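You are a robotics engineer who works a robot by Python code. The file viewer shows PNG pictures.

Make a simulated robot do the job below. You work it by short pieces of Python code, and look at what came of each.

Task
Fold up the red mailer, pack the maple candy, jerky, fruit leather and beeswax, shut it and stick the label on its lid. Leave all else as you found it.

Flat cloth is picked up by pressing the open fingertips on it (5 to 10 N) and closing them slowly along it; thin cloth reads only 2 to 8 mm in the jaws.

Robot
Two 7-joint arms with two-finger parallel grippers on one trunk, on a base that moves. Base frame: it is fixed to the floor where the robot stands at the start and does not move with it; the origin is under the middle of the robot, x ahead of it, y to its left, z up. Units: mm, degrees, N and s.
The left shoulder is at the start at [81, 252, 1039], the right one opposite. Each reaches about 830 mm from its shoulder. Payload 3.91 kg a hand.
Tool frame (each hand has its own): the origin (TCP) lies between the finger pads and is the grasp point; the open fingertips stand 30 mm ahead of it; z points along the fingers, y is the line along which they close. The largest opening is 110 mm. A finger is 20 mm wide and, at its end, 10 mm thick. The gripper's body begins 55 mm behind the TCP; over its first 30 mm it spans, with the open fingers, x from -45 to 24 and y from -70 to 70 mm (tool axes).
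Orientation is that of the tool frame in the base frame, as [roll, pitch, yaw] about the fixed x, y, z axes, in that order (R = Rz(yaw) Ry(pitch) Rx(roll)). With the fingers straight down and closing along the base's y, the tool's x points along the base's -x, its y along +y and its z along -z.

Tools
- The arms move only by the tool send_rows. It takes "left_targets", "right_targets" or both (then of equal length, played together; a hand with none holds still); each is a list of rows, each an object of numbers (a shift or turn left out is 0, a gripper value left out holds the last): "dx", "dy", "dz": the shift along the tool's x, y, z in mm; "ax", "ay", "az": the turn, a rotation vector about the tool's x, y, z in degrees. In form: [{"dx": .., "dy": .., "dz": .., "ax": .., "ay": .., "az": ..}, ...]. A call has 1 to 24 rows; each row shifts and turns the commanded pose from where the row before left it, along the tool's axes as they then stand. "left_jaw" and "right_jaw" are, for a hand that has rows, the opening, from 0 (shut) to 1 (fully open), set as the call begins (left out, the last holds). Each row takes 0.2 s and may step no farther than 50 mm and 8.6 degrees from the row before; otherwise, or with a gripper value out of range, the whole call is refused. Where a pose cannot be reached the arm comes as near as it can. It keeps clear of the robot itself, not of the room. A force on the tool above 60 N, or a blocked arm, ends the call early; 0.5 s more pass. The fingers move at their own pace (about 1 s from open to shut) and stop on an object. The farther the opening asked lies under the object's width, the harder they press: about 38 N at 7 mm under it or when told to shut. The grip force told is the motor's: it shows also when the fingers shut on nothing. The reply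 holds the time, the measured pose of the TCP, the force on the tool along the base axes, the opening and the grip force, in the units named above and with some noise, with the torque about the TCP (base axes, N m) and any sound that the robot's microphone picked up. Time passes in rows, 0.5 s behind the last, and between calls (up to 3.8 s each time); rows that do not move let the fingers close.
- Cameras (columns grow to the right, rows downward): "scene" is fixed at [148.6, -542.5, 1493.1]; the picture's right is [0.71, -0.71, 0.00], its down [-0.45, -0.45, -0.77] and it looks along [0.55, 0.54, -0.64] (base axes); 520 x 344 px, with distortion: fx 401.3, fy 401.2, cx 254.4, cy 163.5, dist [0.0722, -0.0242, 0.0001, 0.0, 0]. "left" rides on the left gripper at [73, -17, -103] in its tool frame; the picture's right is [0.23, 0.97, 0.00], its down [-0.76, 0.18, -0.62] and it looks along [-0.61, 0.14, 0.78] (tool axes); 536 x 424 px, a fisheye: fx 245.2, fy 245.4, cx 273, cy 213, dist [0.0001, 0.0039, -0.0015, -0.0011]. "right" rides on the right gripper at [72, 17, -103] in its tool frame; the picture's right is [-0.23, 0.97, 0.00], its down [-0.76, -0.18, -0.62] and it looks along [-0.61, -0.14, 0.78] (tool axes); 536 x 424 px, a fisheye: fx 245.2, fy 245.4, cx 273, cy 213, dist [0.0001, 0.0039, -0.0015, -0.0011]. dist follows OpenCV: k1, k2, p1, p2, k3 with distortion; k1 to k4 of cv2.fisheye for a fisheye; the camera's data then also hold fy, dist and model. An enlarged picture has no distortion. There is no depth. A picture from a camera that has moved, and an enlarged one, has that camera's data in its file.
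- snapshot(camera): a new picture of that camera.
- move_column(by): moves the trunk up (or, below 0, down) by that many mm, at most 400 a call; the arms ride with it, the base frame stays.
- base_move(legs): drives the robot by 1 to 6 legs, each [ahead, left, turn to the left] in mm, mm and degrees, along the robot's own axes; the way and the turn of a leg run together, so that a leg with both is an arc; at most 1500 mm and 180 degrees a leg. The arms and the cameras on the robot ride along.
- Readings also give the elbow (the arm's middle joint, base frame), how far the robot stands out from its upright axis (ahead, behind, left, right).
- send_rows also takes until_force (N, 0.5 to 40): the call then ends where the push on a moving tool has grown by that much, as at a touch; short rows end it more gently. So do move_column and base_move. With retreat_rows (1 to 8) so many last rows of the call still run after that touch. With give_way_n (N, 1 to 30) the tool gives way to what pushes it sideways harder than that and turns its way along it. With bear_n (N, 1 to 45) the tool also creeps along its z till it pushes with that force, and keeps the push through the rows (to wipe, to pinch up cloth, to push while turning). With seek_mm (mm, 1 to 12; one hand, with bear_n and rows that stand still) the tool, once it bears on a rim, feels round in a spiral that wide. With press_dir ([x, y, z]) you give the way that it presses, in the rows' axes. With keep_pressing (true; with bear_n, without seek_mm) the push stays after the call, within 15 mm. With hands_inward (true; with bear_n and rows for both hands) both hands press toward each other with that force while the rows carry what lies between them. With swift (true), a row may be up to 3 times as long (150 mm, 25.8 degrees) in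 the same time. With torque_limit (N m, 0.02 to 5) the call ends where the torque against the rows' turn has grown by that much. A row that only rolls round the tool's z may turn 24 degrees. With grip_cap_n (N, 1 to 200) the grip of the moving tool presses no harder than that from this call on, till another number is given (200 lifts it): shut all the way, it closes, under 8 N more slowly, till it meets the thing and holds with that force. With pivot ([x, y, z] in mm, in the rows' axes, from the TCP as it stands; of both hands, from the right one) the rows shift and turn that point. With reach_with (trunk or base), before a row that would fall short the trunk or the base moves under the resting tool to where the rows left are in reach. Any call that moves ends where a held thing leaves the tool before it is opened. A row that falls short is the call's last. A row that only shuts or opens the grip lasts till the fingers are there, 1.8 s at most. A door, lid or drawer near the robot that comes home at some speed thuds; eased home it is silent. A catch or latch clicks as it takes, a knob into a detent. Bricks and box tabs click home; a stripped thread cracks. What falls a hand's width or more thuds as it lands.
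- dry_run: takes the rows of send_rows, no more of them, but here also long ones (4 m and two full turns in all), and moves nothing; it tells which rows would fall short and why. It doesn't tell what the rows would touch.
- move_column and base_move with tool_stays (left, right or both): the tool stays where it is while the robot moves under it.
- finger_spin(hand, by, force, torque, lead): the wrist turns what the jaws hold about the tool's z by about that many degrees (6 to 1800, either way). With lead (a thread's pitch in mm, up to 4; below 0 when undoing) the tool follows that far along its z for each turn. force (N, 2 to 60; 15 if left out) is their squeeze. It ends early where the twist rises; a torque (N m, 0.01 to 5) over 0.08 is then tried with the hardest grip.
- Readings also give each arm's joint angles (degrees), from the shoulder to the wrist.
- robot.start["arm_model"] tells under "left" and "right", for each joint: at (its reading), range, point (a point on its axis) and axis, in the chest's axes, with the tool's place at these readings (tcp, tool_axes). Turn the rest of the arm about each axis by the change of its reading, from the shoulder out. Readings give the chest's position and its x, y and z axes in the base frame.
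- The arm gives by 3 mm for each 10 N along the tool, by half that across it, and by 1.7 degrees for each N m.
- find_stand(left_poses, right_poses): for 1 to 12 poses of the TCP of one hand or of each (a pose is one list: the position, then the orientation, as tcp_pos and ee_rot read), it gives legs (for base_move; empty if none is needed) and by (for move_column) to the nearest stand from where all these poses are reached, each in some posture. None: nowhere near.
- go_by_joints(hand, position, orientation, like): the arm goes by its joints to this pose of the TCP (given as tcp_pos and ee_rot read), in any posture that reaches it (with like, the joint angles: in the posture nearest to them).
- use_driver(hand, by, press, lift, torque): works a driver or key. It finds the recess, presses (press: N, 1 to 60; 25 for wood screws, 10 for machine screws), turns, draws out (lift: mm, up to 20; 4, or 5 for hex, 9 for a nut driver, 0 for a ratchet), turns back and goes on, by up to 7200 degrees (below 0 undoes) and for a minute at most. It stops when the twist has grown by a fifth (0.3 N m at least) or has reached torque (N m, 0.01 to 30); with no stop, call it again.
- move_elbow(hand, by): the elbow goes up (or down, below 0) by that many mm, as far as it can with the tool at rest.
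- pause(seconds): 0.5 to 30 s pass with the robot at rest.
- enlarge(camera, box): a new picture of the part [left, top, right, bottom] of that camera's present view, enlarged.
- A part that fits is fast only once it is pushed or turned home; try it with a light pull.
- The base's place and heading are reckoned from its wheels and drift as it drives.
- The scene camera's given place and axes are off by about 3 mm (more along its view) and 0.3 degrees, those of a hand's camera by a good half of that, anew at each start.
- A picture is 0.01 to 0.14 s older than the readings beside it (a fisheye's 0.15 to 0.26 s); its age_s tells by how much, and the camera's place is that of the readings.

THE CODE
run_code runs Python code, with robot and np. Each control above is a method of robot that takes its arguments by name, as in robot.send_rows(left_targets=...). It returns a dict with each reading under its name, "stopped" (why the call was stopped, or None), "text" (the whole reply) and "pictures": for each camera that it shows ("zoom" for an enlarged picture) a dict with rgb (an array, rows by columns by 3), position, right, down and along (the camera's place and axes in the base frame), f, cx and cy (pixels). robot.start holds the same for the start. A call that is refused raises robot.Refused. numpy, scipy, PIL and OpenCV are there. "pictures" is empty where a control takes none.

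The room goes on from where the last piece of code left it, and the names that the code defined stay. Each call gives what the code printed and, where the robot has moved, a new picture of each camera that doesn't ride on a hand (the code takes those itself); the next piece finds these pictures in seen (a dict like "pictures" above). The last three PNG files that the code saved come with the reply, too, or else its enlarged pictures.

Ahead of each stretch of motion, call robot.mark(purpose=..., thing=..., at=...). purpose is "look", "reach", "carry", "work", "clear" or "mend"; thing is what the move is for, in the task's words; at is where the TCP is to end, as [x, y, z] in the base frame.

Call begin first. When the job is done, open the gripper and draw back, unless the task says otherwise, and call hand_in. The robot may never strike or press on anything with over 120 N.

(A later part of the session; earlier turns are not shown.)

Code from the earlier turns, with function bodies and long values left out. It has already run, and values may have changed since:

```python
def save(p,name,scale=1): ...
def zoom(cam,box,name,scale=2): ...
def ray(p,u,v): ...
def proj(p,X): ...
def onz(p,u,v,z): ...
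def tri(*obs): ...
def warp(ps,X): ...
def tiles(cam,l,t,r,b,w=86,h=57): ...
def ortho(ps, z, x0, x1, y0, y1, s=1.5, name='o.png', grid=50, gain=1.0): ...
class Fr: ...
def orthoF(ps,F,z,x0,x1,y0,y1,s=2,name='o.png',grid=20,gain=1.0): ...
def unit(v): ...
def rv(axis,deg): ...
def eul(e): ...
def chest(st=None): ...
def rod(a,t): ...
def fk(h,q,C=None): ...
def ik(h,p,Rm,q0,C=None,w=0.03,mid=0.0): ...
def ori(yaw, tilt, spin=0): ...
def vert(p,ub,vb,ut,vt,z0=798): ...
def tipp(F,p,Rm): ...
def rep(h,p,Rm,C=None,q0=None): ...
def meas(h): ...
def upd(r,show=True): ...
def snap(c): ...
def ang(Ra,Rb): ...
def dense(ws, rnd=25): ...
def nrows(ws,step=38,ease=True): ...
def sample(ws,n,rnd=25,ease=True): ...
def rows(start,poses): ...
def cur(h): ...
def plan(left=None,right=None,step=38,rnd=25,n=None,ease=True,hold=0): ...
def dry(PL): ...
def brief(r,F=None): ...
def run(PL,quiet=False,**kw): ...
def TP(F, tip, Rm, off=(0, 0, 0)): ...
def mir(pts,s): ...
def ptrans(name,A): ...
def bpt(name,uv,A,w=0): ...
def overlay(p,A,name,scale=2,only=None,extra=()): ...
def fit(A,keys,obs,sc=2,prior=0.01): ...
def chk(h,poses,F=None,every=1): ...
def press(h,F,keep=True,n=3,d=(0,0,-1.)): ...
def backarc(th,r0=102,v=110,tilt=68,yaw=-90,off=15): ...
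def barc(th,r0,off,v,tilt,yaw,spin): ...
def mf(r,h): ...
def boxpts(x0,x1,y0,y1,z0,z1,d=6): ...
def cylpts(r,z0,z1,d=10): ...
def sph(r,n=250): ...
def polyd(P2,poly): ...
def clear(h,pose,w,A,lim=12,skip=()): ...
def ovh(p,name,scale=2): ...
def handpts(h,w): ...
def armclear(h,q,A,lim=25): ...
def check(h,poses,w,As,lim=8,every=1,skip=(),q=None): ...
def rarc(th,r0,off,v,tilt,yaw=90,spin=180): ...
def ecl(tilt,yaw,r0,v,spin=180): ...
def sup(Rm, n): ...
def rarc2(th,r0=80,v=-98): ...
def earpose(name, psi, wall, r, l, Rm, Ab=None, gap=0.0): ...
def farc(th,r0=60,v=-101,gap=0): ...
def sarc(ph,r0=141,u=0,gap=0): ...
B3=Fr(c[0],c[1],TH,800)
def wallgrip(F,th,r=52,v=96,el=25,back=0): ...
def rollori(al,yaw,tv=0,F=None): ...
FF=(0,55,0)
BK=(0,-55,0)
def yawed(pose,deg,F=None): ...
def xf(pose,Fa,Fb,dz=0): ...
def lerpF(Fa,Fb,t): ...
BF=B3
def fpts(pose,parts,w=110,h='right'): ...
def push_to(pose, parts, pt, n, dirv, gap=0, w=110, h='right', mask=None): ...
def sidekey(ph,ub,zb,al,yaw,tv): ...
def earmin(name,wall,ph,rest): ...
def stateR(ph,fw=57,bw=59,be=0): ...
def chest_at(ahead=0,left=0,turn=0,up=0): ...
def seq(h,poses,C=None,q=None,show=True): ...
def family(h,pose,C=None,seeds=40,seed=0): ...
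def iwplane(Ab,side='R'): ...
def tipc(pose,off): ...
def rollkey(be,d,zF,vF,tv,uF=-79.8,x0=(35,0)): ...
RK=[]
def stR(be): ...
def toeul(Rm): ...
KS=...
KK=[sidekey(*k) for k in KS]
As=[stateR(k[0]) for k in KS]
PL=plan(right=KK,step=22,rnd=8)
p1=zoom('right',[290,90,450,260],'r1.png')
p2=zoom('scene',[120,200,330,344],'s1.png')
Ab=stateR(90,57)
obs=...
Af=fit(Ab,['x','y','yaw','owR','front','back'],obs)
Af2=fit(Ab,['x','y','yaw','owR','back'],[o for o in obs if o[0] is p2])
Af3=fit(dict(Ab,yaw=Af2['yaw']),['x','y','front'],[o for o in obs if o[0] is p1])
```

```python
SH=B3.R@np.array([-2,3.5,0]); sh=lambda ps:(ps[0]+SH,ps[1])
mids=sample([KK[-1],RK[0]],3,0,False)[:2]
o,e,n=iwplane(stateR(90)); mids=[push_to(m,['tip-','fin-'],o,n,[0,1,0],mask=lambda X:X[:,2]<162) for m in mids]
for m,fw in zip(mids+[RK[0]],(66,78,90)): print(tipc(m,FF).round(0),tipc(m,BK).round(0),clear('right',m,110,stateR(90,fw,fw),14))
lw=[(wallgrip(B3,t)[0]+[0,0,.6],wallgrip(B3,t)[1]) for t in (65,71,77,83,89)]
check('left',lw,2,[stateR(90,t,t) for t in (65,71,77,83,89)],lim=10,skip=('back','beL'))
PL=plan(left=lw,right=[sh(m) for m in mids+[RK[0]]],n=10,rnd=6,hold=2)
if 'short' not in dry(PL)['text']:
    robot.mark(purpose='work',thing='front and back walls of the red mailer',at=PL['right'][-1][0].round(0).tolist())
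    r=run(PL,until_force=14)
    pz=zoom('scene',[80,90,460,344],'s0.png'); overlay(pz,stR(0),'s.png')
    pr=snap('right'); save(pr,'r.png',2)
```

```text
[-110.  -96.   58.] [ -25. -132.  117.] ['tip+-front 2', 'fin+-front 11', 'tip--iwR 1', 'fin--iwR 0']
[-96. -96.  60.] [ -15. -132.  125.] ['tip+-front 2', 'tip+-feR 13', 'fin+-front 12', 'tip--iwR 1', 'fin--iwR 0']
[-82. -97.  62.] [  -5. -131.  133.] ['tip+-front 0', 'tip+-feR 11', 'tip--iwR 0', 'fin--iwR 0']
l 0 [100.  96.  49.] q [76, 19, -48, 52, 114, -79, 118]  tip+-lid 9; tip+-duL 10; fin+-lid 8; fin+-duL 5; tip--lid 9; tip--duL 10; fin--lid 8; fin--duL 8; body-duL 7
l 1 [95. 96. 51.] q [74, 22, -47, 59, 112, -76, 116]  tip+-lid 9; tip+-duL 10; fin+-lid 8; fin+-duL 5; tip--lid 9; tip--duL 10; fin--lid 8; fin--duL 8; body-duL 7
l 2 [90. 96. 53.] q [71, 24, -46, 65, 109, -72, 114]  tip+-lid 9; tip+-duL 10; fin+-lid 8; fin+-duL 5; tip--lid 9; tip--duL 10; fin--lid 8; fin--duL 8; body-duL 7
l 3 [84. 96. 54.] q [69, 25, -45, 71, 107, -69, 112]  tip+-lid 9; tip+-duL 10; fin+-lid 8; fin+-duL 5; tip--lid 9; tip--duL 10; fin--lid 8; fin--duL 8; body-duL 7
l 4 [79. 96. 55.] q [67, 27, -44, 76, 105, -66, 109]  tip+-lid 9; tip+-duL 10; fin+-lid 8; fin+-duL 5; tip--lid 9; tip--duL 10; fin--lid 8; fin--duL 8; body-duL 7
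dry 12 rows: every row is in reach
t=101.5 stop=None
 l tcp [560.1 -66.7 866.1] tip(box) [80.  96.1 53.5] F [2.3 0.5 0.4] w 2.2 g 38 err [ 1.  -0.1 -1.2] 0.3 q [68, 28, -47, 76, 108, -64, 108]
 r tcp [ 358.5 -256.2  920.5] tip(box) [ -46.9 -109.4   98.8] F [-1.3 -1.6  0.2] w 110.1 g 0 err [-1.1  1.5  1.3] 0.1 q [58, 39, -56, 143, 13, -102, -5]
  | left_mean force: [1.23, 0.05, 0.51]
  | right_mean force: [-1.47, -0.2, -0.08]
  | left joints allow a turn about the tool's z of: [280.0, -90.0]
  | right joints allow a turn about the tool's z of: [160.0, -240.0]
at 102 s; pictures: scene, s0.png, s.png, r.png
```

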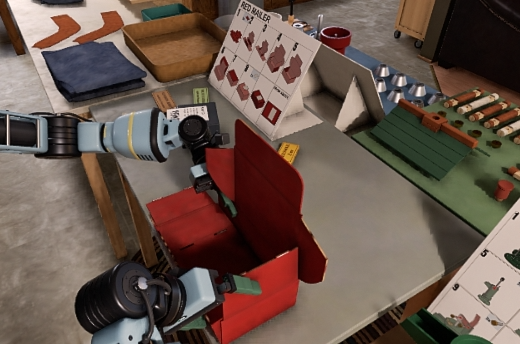

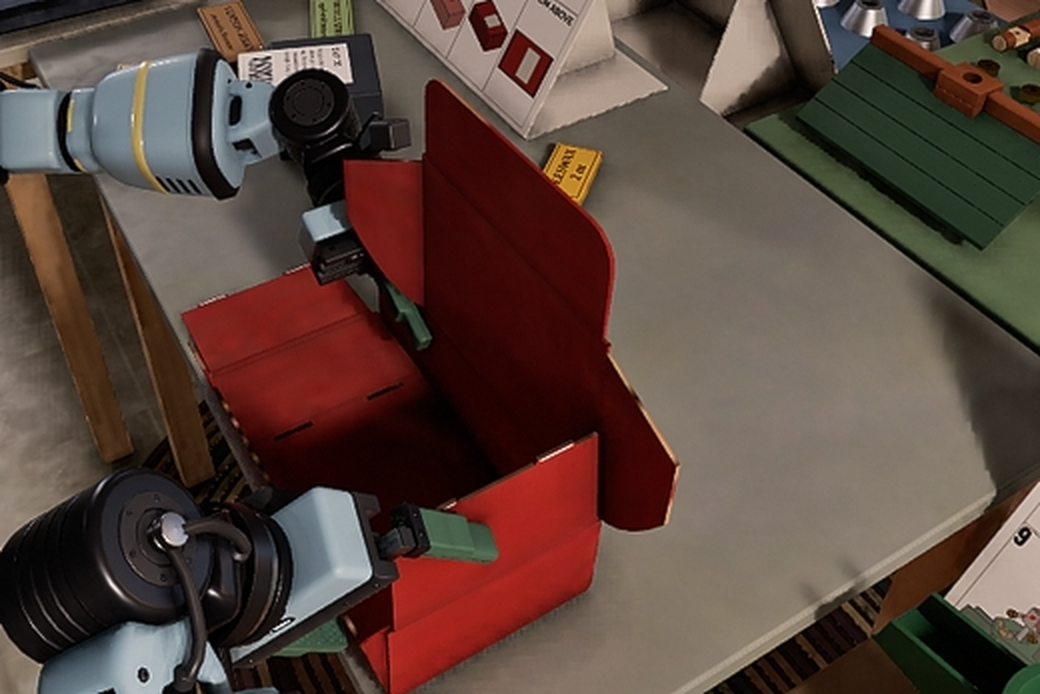

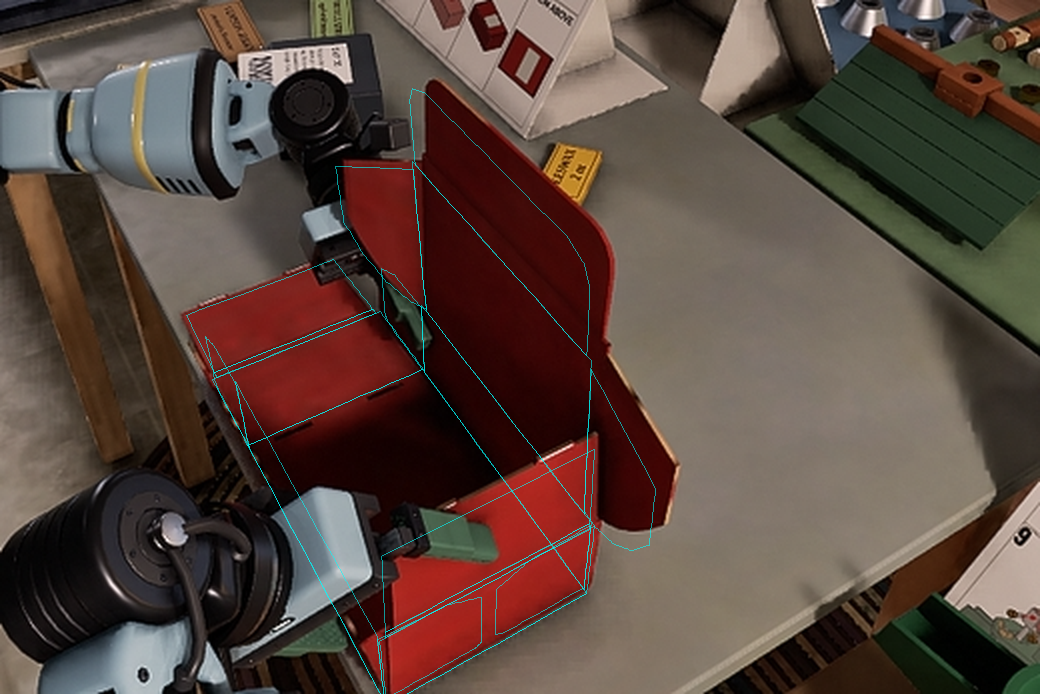

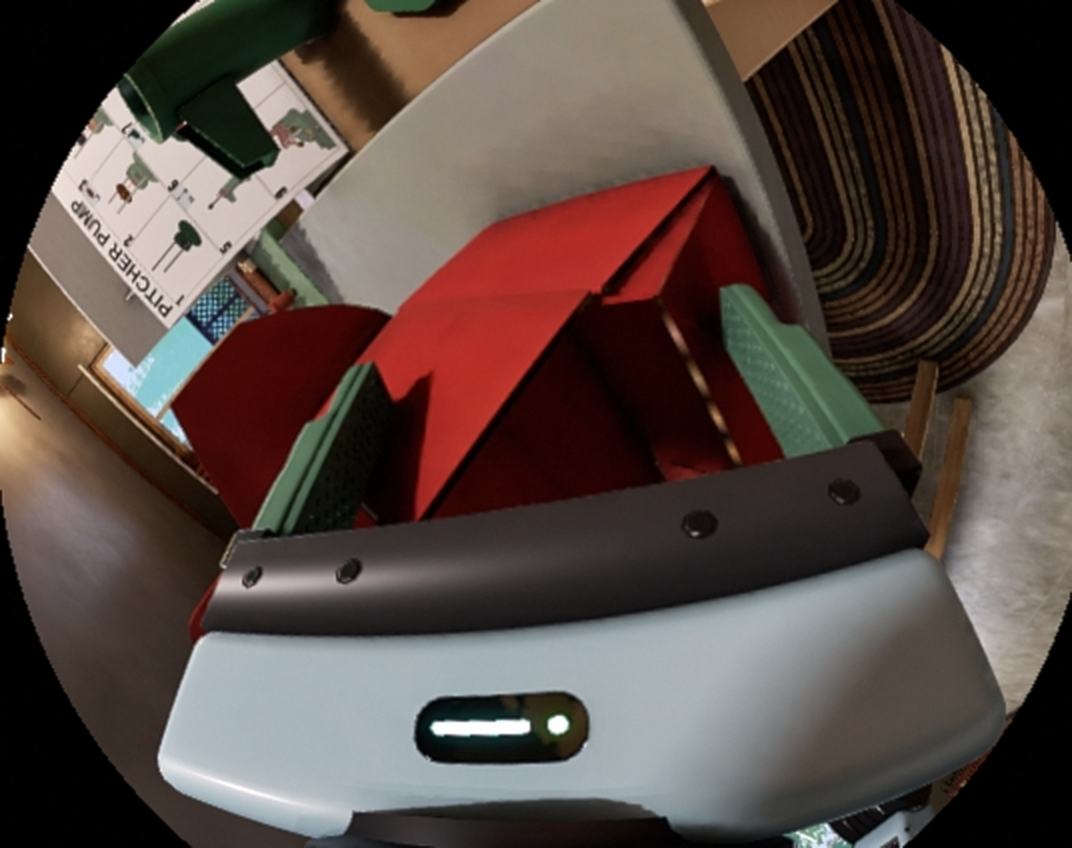

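```python
p1=zoom('right',[260,70,420,240],'r1.png')
p2=zoom('scene',[120,200,330,344],'s1.png')
pl=snap('left'); save(pl,'l.png',2)
print(tipc(meas('right'),FF),tipc(meas('right'),BK))
```

```text
[-85.24503137 -92.21276932  63.29033889] [  -8.55581449 -126.59185943  134.2610524 ]
at 102 s; pictures: r1.png, s1.png, l.png
```

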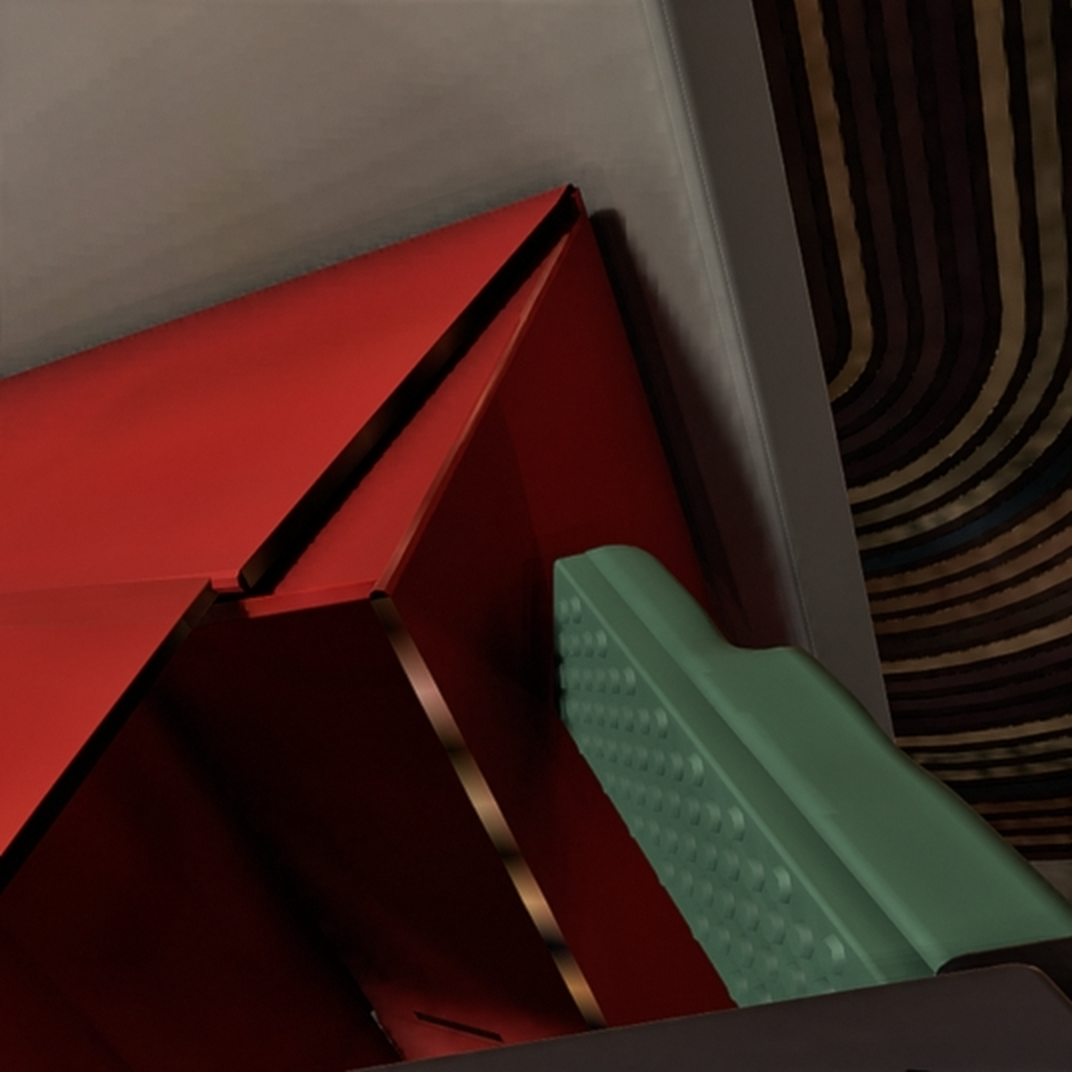

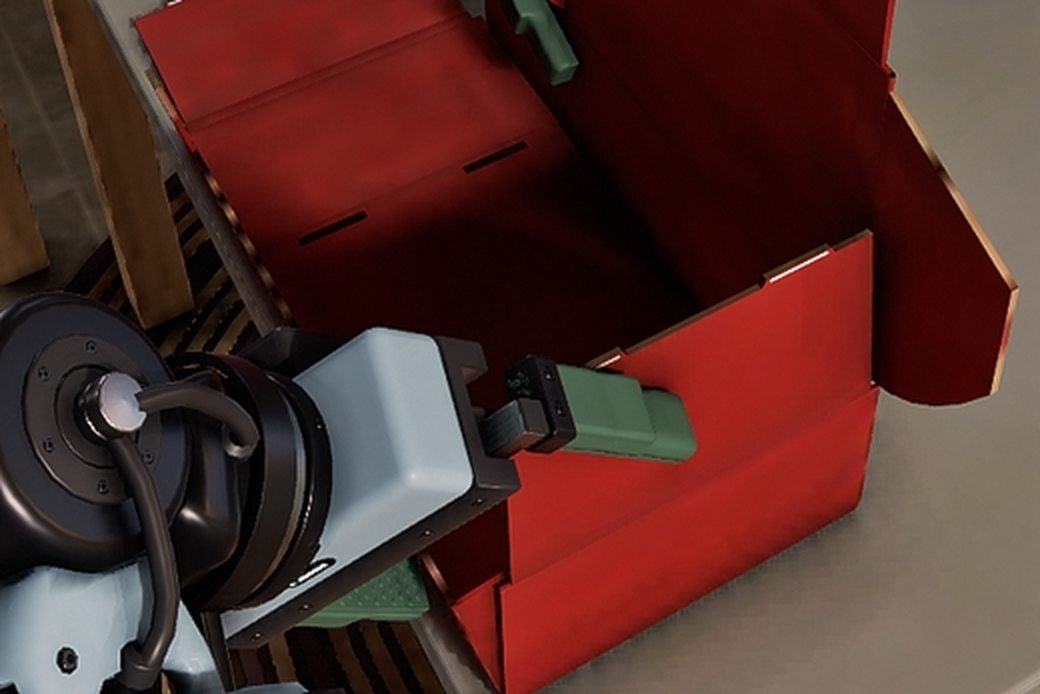

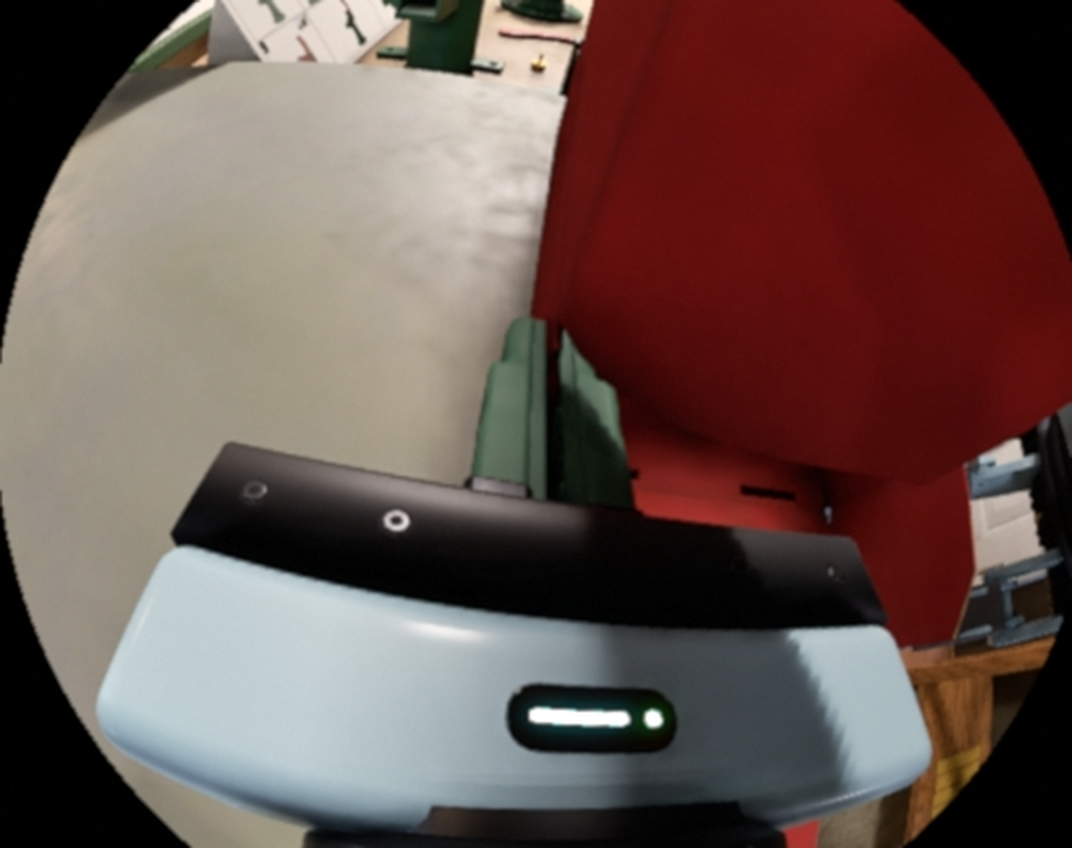

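```python
Ab=stateR(90,80,88); Ab['roll']=0
obs=[(p2,'base',(24,111.5),(464,169)),(p2,'base',(56,111.5),(526,145)),(p2,'base',(-56,111.5),(299,242)),(p2,'base',(-24,111.5),(368,214)),
 (p2,'owR',(77,-119),(855,505)),(p2,'owR',(77,-197.5),(876,386)),(p2,'iwR',(70.5,-280),(869,230)),(p2,'owR',(-77,-197.5),(499,586)),(p2,'front',(-155,-115.5),(457,605)),
 (p1,'owR',(-77,-119),(573,190)),(p1,'front',(-155,-115.5),(372,597)),(p1,'owR',(-77,-197.5),(247,590)),(p2,'lid',(304,-107.5),(886,68))]
Af=fit(Ab,['x','y','z','yaw','roll','pitch','owR','front','back','spR'],obs); print(B3.l(np.array([Af['x'],Af['y'],800])))
Af=fit(Ab,['x','y','yaw','roll','owR','front','back','spR'],obs); print(B3.l(np.array([Af['x'],Af['y'],800])))
for o_ in ((-77,-119),(77,-119),(-77,119),(77,119)): print(o_,B3.l(bpt('base',o_,Af)).round(1))
print('front top',B3.l(bpt('front',(-155,-115.5),Af)).round(1),'ow top',B3.l(bpt('owR',(-77,-197.5),Af)).round(1))
print(tri((p1,247/2,590/2),(p2,499/2,586/2)),tri((p1,372/2,597/2),(p2,457/2,605/2)))
print(B3.l(tri((p1,247/2,590/2),(p2,499/2,586/2))[0]),B3.l(tri((p1,372/2,597/2),(p2,457/2,605/2))[0]))
overlay(p1,Af,'r2.png',only=['owR','spR','iwR','feR','front']); overlay(p2,Af,'s2.png')
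```

```text
{'x': 450.3, 'y': -169.3, 'z': 811.4, 'yaw': -13.4, 'roll': -0.7, 'pitch': -1.0, 'owR': 89.3, 'front': 80.0, 'back': 88.9, 'spR': 4.9} res [0.8 0.9 0.5 0.7 2.3 1.5 0.8 1.  1.2 3.  1.5 0.4 1. ]
[-0.43279383 -3.5416007   0.        ]
{'x': 455.6, 'y': -164.7, 'yaw': -12.9, 'roll': -0.8, 'owR': 88.4, 'front': 80.9, 'back': 87.8, 'spR': 4.7} res [1.4 0.6 2.9 1.2 4.  2.5 0.7 2.3 3.4 3.8 3.8 5.2 0.4]
[3.53348489 2.27505801 0.        ]
(-77, -119) [ -70.1 -118.8    4.2]
(77, -119) [  83.8 -114.5    4.2]
(-77, 119) [-76.7 119.1   0.8]
(77, 119) [ 77.2 123.4   0.8]
front top [ -82.6 -114.5   81.2] ow top [ -70.1 -119.8   82.7]
(array([ 350.1, -267.2,  892. ]), array([0.3, 0.3])) (array([ 336.2, -261.8,  891.6]), array([0.1, 0.1]))
[ -72.93190786 -123.37942856   92.        ] [ -87.74121208 -121.63171336   91.6       ]
at 102 s; pictures: r2.png, s2.png
```

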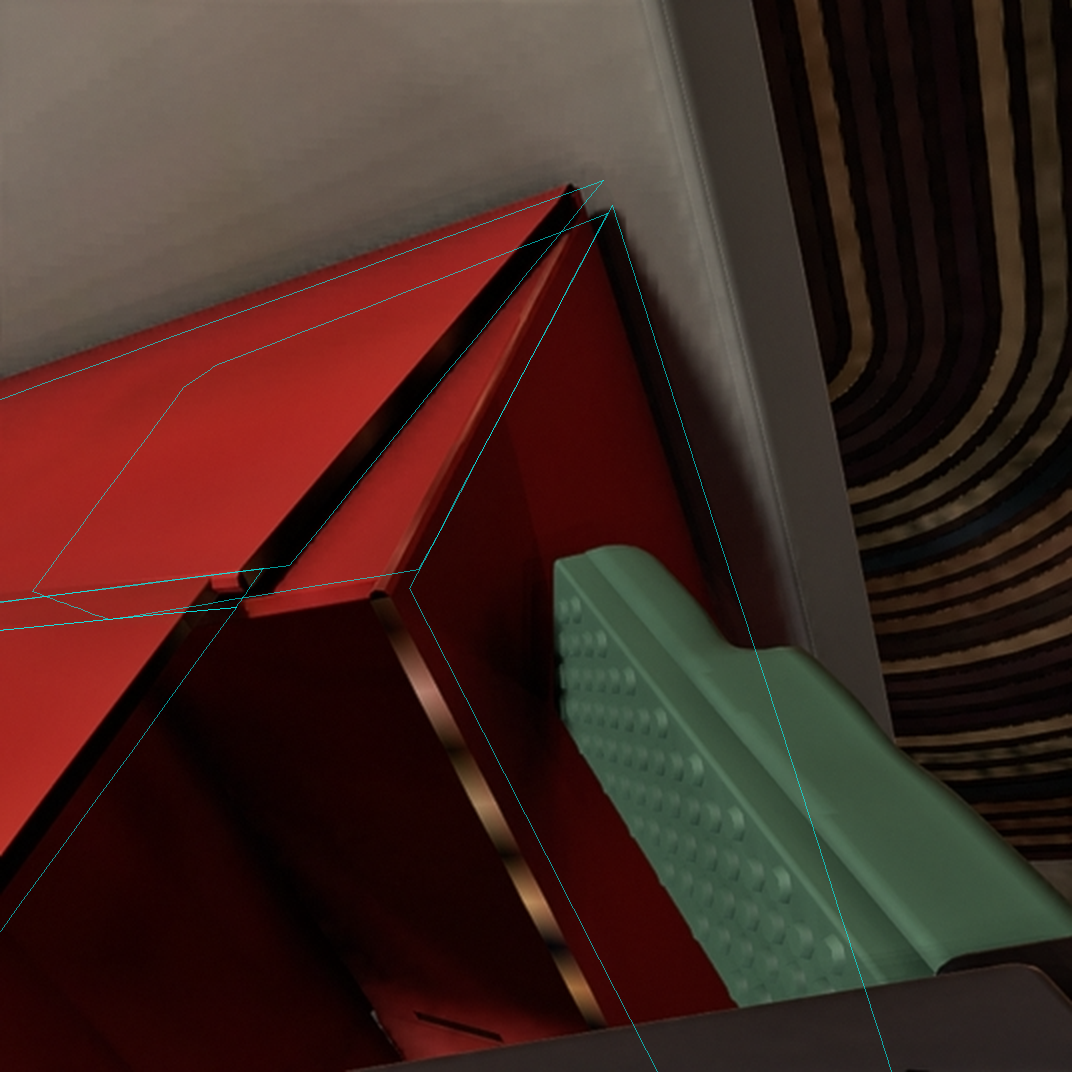

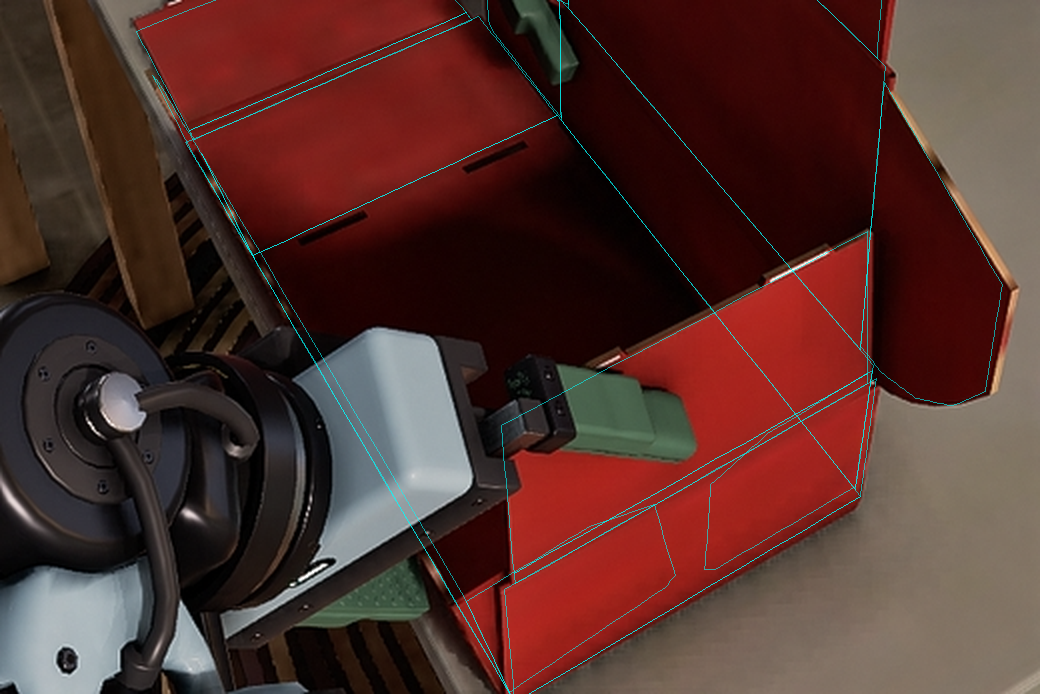

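```python
def shf(ps,d): return (ps[0]+B3.R@np.array(d,float),ps[1])
lp=(cur('left')[0]+[0,0,-1.0],cur('left')[1])
PL=plan(left=[lp],right=[shf(RK[0],[8,3.5,-8])],n=4,hold=2)
robot.mark(purpose='work',thing='front wall of the red mailer',at=PL['right'][-1][0].round(0).tolist())
r=run(PL,until_force=10)
p1=zoom('right',[260,70,420,240],'r1.png')
p2=zoom('scene',[120,200,330,344],'s1.png')
```

```text
t=102.9 stop=None
 l tcp [560.  -66.7 866. ] tip(box) [80.1 96.1 53.3] F [2.1 0.3 5. ] w 2.2 g 38 err [ 0.9 -0.1 -0.3] 0.4 q [68, 28, -47, 76, 108, -64, 108]
 r tcp [ 367.5 -260.4  910.5] tip(box) [ -37.1 -111.3   88.8] F [-2.8 -1.   1. ] w 110.1 g 0 err [-1.8 -0.2 -0.7] 0.0 q [57, 39, -56, 141, 12, -99, -6]
  | left_mean force: [2.45, 0.4, 4.55]
  | right_mean force: [-2.11, -0.28, 0.38]
  | left joints allow a turn about the tool's z of: [280.0, -70.0]
  | right joints allow a turn about the tool's z of: [160.0, -240.0]
at 103 s; pictures: scene, r1.png, s1.png
```

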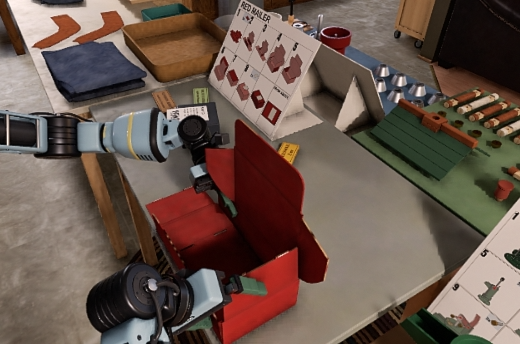

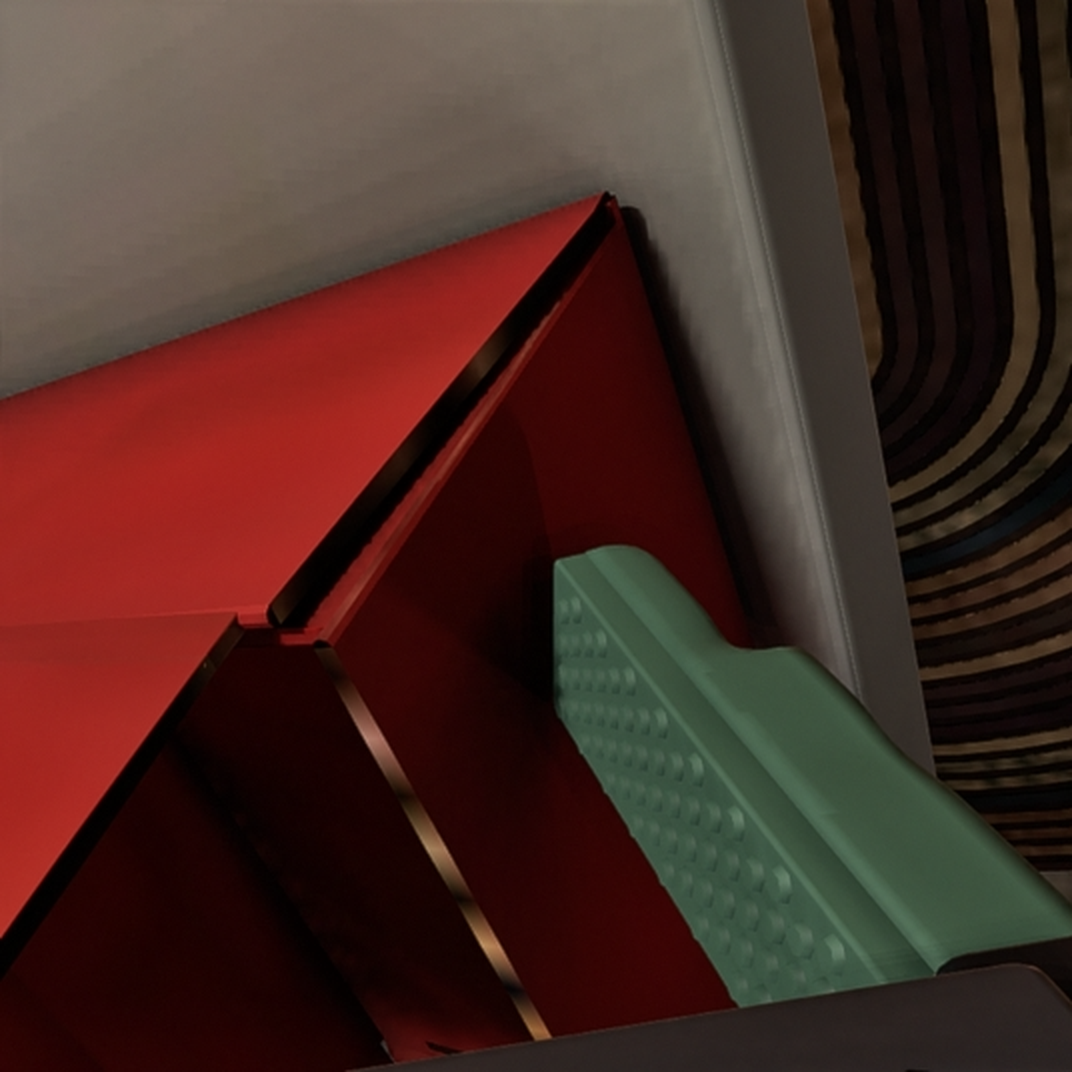

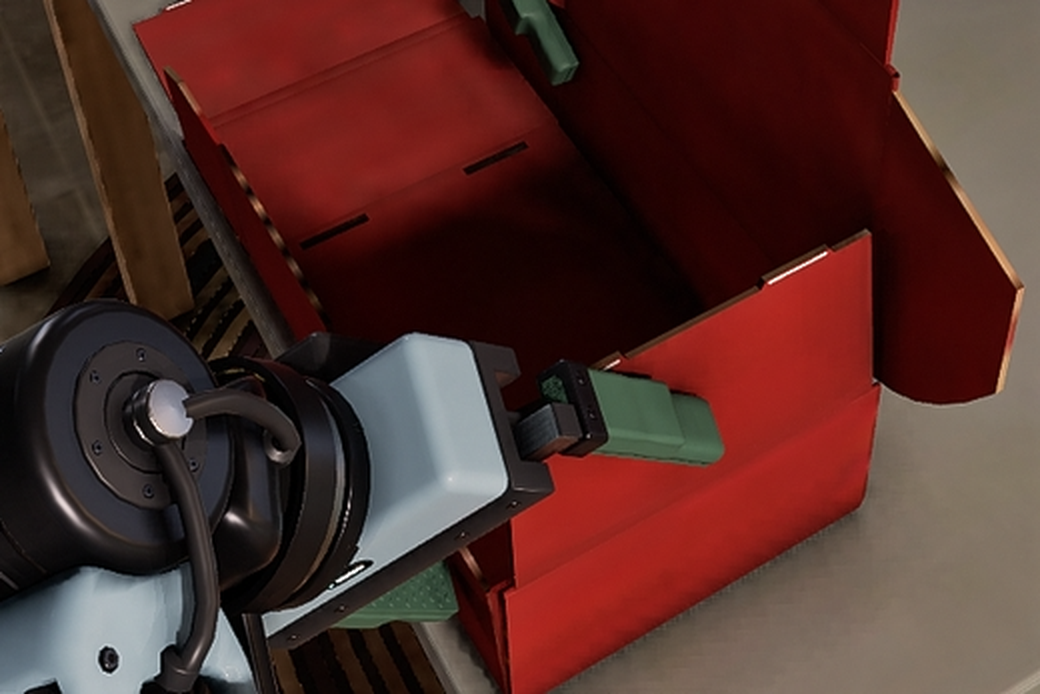

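```python
def T2(a,b,pa=None,pb=None):
    X,res=tri(((pa or p1),a[0]/2-.5,a[1]/2-.5),((pb or p2),b[0]/2-.5,b[1]/2-.5)); return BF.l(X).round(1),res
print('ow top front',T2((277,622),(504,590)))
print('front top right',T2((320,646),(489,592)))
print('iw start',T2((239,622),(516,577)))
print(tipc(meas('right'),FF),tipc(meas('right'),BK))
Ab=stateR(90,86,88); Ab['roll']=0
obs=[(p2,'base',(24,111.5),(464,170)),(p2,'base',(56,111.5),(526,146)),(p2,'base',(-56,111.5),(301,246)),(p2,'base',(-24,111.5),(369,217)),
 (p2,'owR',(77,-119),(858,502)),(p2,'owR',(77,-197.5),(878,384)),(p2,'iwR',(70.5,-280),(868,230)),(p2,'owR',(-77,-197.5),(504,590)),(p2,'front',(-155,-115.5),(489,592)),
 (p1,'owR',(-77,-119),(609,197)),(p1,'front',(-155,-115.5),(316,646)),(p1,'owR',(-77,-197.5),(277,625)),(p2,'lid',(304,-107.5),(889,68))]
Af=fit(Ab,['x','y','z','yaw','roll','pitch','owR','front','back','spR'],obs); print(B3.l(np.array([Af['x'],Af['y'],800])))
for o_ in ((-77,-119),(77,-119),(-77,119),(77,119)): print(o_,B3.l(bpt('base',o_,Af)).round(1))
print('left tip seen',proj(p2,meas('left')[0]+meas('left')[1]@np.array([0,6,30]))*2,proj(p2,meas('left')[0]+meas('left')[1]@np.array([0,-6,30]))*2)
print('BK seen',[(proj(p2,meas('right')[0]+meas('right')[1]@np.array([x,y,30]))*2).round(0) for x,y in((10,-55),(10,-65),(-10,-65))])
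print('FF seen',[(proj(p2,meas('right')[0]+meas('right')[1]@np.array([x,y,30]))*2).round(0) for x,y in((10,55),(10,65),(-10,55))])
```

```text
ow top front (array([ -71. , -122.2,   85.8]), array([0.7, 0.7]))
front top right (array([ -75.7, -120.2,   86.6]), array([0.2, 0.2]))
iw start (array([ -65.2, -121. ,   85.5]), array([1.6, 1.6]))
[-75.50070052 -94.12329457  53.26534552] [   1.2140639  -128.38115294  124.26706424]
{'x': 452.5, 'y': -168.1, 'z': 807.2, 'yaw': -12.9, 'roll': -0.5, 'pitch': -0.3, 'owR': 89.3, 'front': 87.6, 'back': 88.1, 'spR': 5.0} res [1.1 0.9 0.6 0.6 1.9 0.9 0.  1.  1.1 1.3 1.4 0.5 1.2]
[ 1.43181779 -1.82425016  0.        ]
(-77, -119) [ -72.2 -122.9    8.7]
(77, -119) [  81.7 -118.6    7.9]
(-77, 119) [-78.9 115.    6.4]
(77, 119) [ 75.1 119.3   5.6]
left tip seen [575.22544114  76.45832039] [598.72976367  66.59874554]
BK seen [array([712., 470.]), array([735., 456.]), array([715., 399.])]
FF seen [array([468., 610.]), array([447., 622.]), array([454., 553.])]
at 103 s; pictures: none, as the robot has not moved
```

```python
RK2=[];RA2=[]
for a in [(15,40,53,-97,12),(30,43,53,-97,10),(45,47,52,-97,10),(60,50,52,-97,8),(75,52,52,-97,6),(90,52,52,-97,4),(104,52,52,-97,0)]:
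    ps,Ab=rollkey(*a); RK2.append(ps); RA2.append(Ab)
q=check('right',RK2,110,RA2,lim=9)
RKs=[shf(k,[7.5,2,1]) for k in RK2]
PL=plan(right=RKs[:3],step=16,rnd=6,hold=2)
if 'short' not in dry(PL)['text']:
    robot.mark(purpose='work',thing='right inner wall of the red mailer',at=PL['right'][-1][0].round(0).tolist())
    r=run(PL,until_force=14)
    pr=snap('right'); save(pr,'r.png',2)
    p2=zoom('scene',[120,200,330,344],'s1.png')
```

```text
be 15 al,yaw [44.6 -4.4] res [-0. -0.] FF [-81. -97.  53.] BK [  -4. -119.  129.]
be 30 al,yaw [44.7  4. ] res [-0. -0.] FF [-80. -97.  53.] BK [  -2. -105.  129.]
be 45 al,yaw [42.8 14.6] res [0. 0.] FF [-82. -97.  52.] BK [ -1. -89. 126.]
be 60 al,yaw [36.3 19.6] res [-0. -0.] FF [-83. -97.  52.] BK [  3. -76. 117.]
be 75 al,yaw [27.9 21.6] res [ 0. -0.] FF [-83. -97.  52.] BK [  9. -66. 103.]
be 90 al,yaw [19.5 20.7] res [-0. -0.] FF [-83. -97.  52.] BK [ 15. -63.  89.]
be 104 al,yaw [13.1 18.7] res [0. 0.] FF [-83. -97.  52.] BK [ 18. -63.  77.]
r 0 [ -42. -108.   91.] q [59, 43, -60, 143, 12, -94, -9]  tip+-front 0; tip--iwR 0; fin--iwR 5
r 1 [ -41. -101.   91.] q [63, 47, -63, 142, 16, -87, -14]  tip+-front 0; tip--iwR 0
r 2 [-42. -93.  89.] q [66, 51, -63, 141, 26, -76, -22]  tip+-front 0; tip--iwR 0
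r 3 [-40. -86.  84.] q [72, 50, -65, 137, 38, -77, -29]  tip+-front 0; tip--iwR 0
r 4 [-37. -82.  78.] q [80, 47, -69, 132, 48, -81, -32]  tip+-front 0; fin+-front 9; tip--iwR 0
r 5 [-34. -80.  70.] q [87, 43, -75, 126, 57, -84, -32]  tip+-front 0; fin+-front 6; tip--iwR 0
r 6 [-32. -80.  64.] q [94, 39, -82, 121, 63, -88, -29]  tip+-front 0; fin+-front 5; tip--iwR 0
dry 12 rows: every row is in reach
t=105.5 stop=None
 l tcp [560.  -66.8 866. ] tip(box) [80.1 96.  53.3] F [0.4 0.7 4.8] w 2.2 g 38 err [ 0.9 -0.2 -0.3] 0.4 q [68, 28, -47, 76, 108, -64, 108]
 r tcp [ 374.5 -249.   910.9] tip(box) [-35.  -90.7  89.3] F [-1.8 -2.6  1.4] w 110.1 g 0 err [-0.9  0.6 -0.6] 0.3 q [61, 49, -57, 140, 26, -77, -26]
  | left_mean force: [0.9, 0.85, 4.23]
  | right_mean force: [-2.38, -1.21, 1.36]
  | right joints allow a turn about the tool's z of: [200.0, -210.0]
at 106 s; pictures: scene, r.png, s1.png
```

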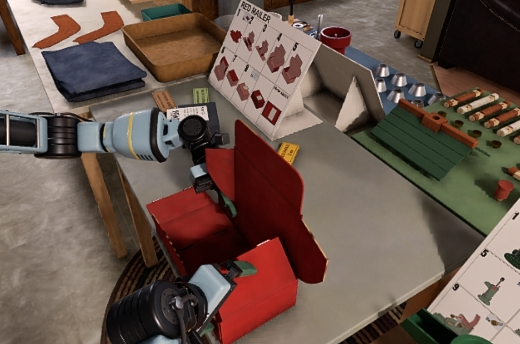

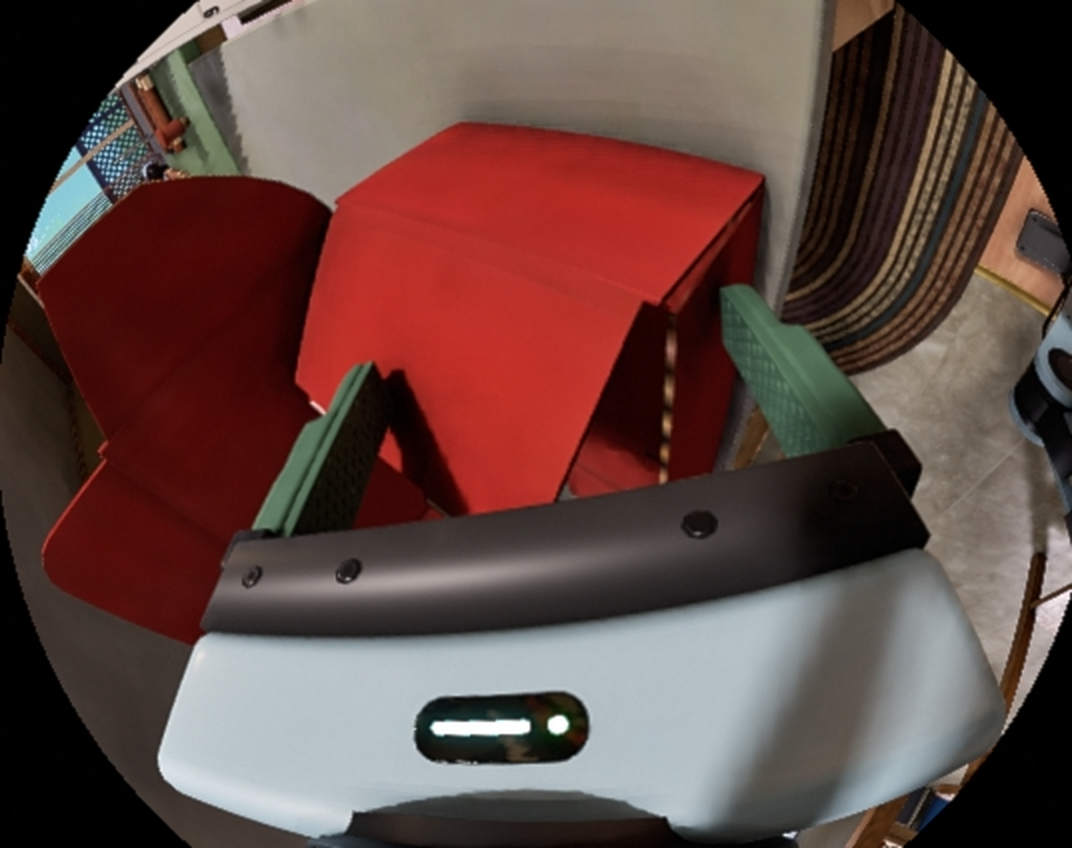

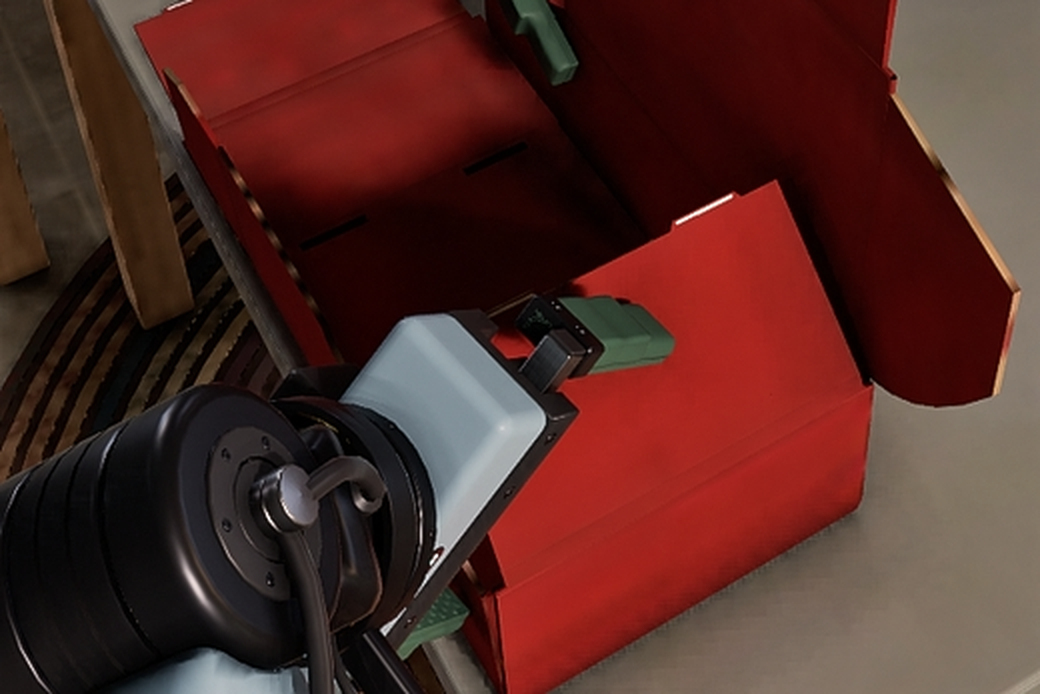

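```python
PL=plan(right=RKs[3:],step=20,rnd=6,hold=2)
if 'short' not in dry(PL)['text']:
    robot.mark(purpose='work',thing='right inner wall of the red mailer',at=PL['right'][-1][0].round(0).tolist())
    r=run(PL,until_force=14)
    pr=snap('right'); save(pr,'r.png',2)
    p2=zoom('scene',[120,200,330,344],'s1.png')
    pl=snap('left'); save(pl,'l.png',2)
```

```text
dry 12 rows: every row is in reach
t=108.1 stop=None
 l tcp [560.3 -66.8 866. ] tip(box) [80.3 96.1 53.3] F [2.4 0.6 4.1] w 2.2 g 38 err [ 1.2 -0.2 -0.3] 0.3 q [68, 28, -47, 76, 107, -64, 108]
 r tcp [ 400.5 -234.2  896.3] tip(box) [-25.9 -76.7  67.1] F [-2.3 -1.8  1.1] w 110.1 g 0 err [-0.8  1.4  1.6] 0.2 q [78, 34, -63, 119, 55, -101, -37]
  | left_mean force: [2.15, 0.61, 4.52]
  | right_mean force: [-2.84, -0.16, 1.43]
  | right joints allow a turn about the tool's z of: [220.0, -150.0]
at 108 s; pictures: scene, r.png, s1.png, l.png
```

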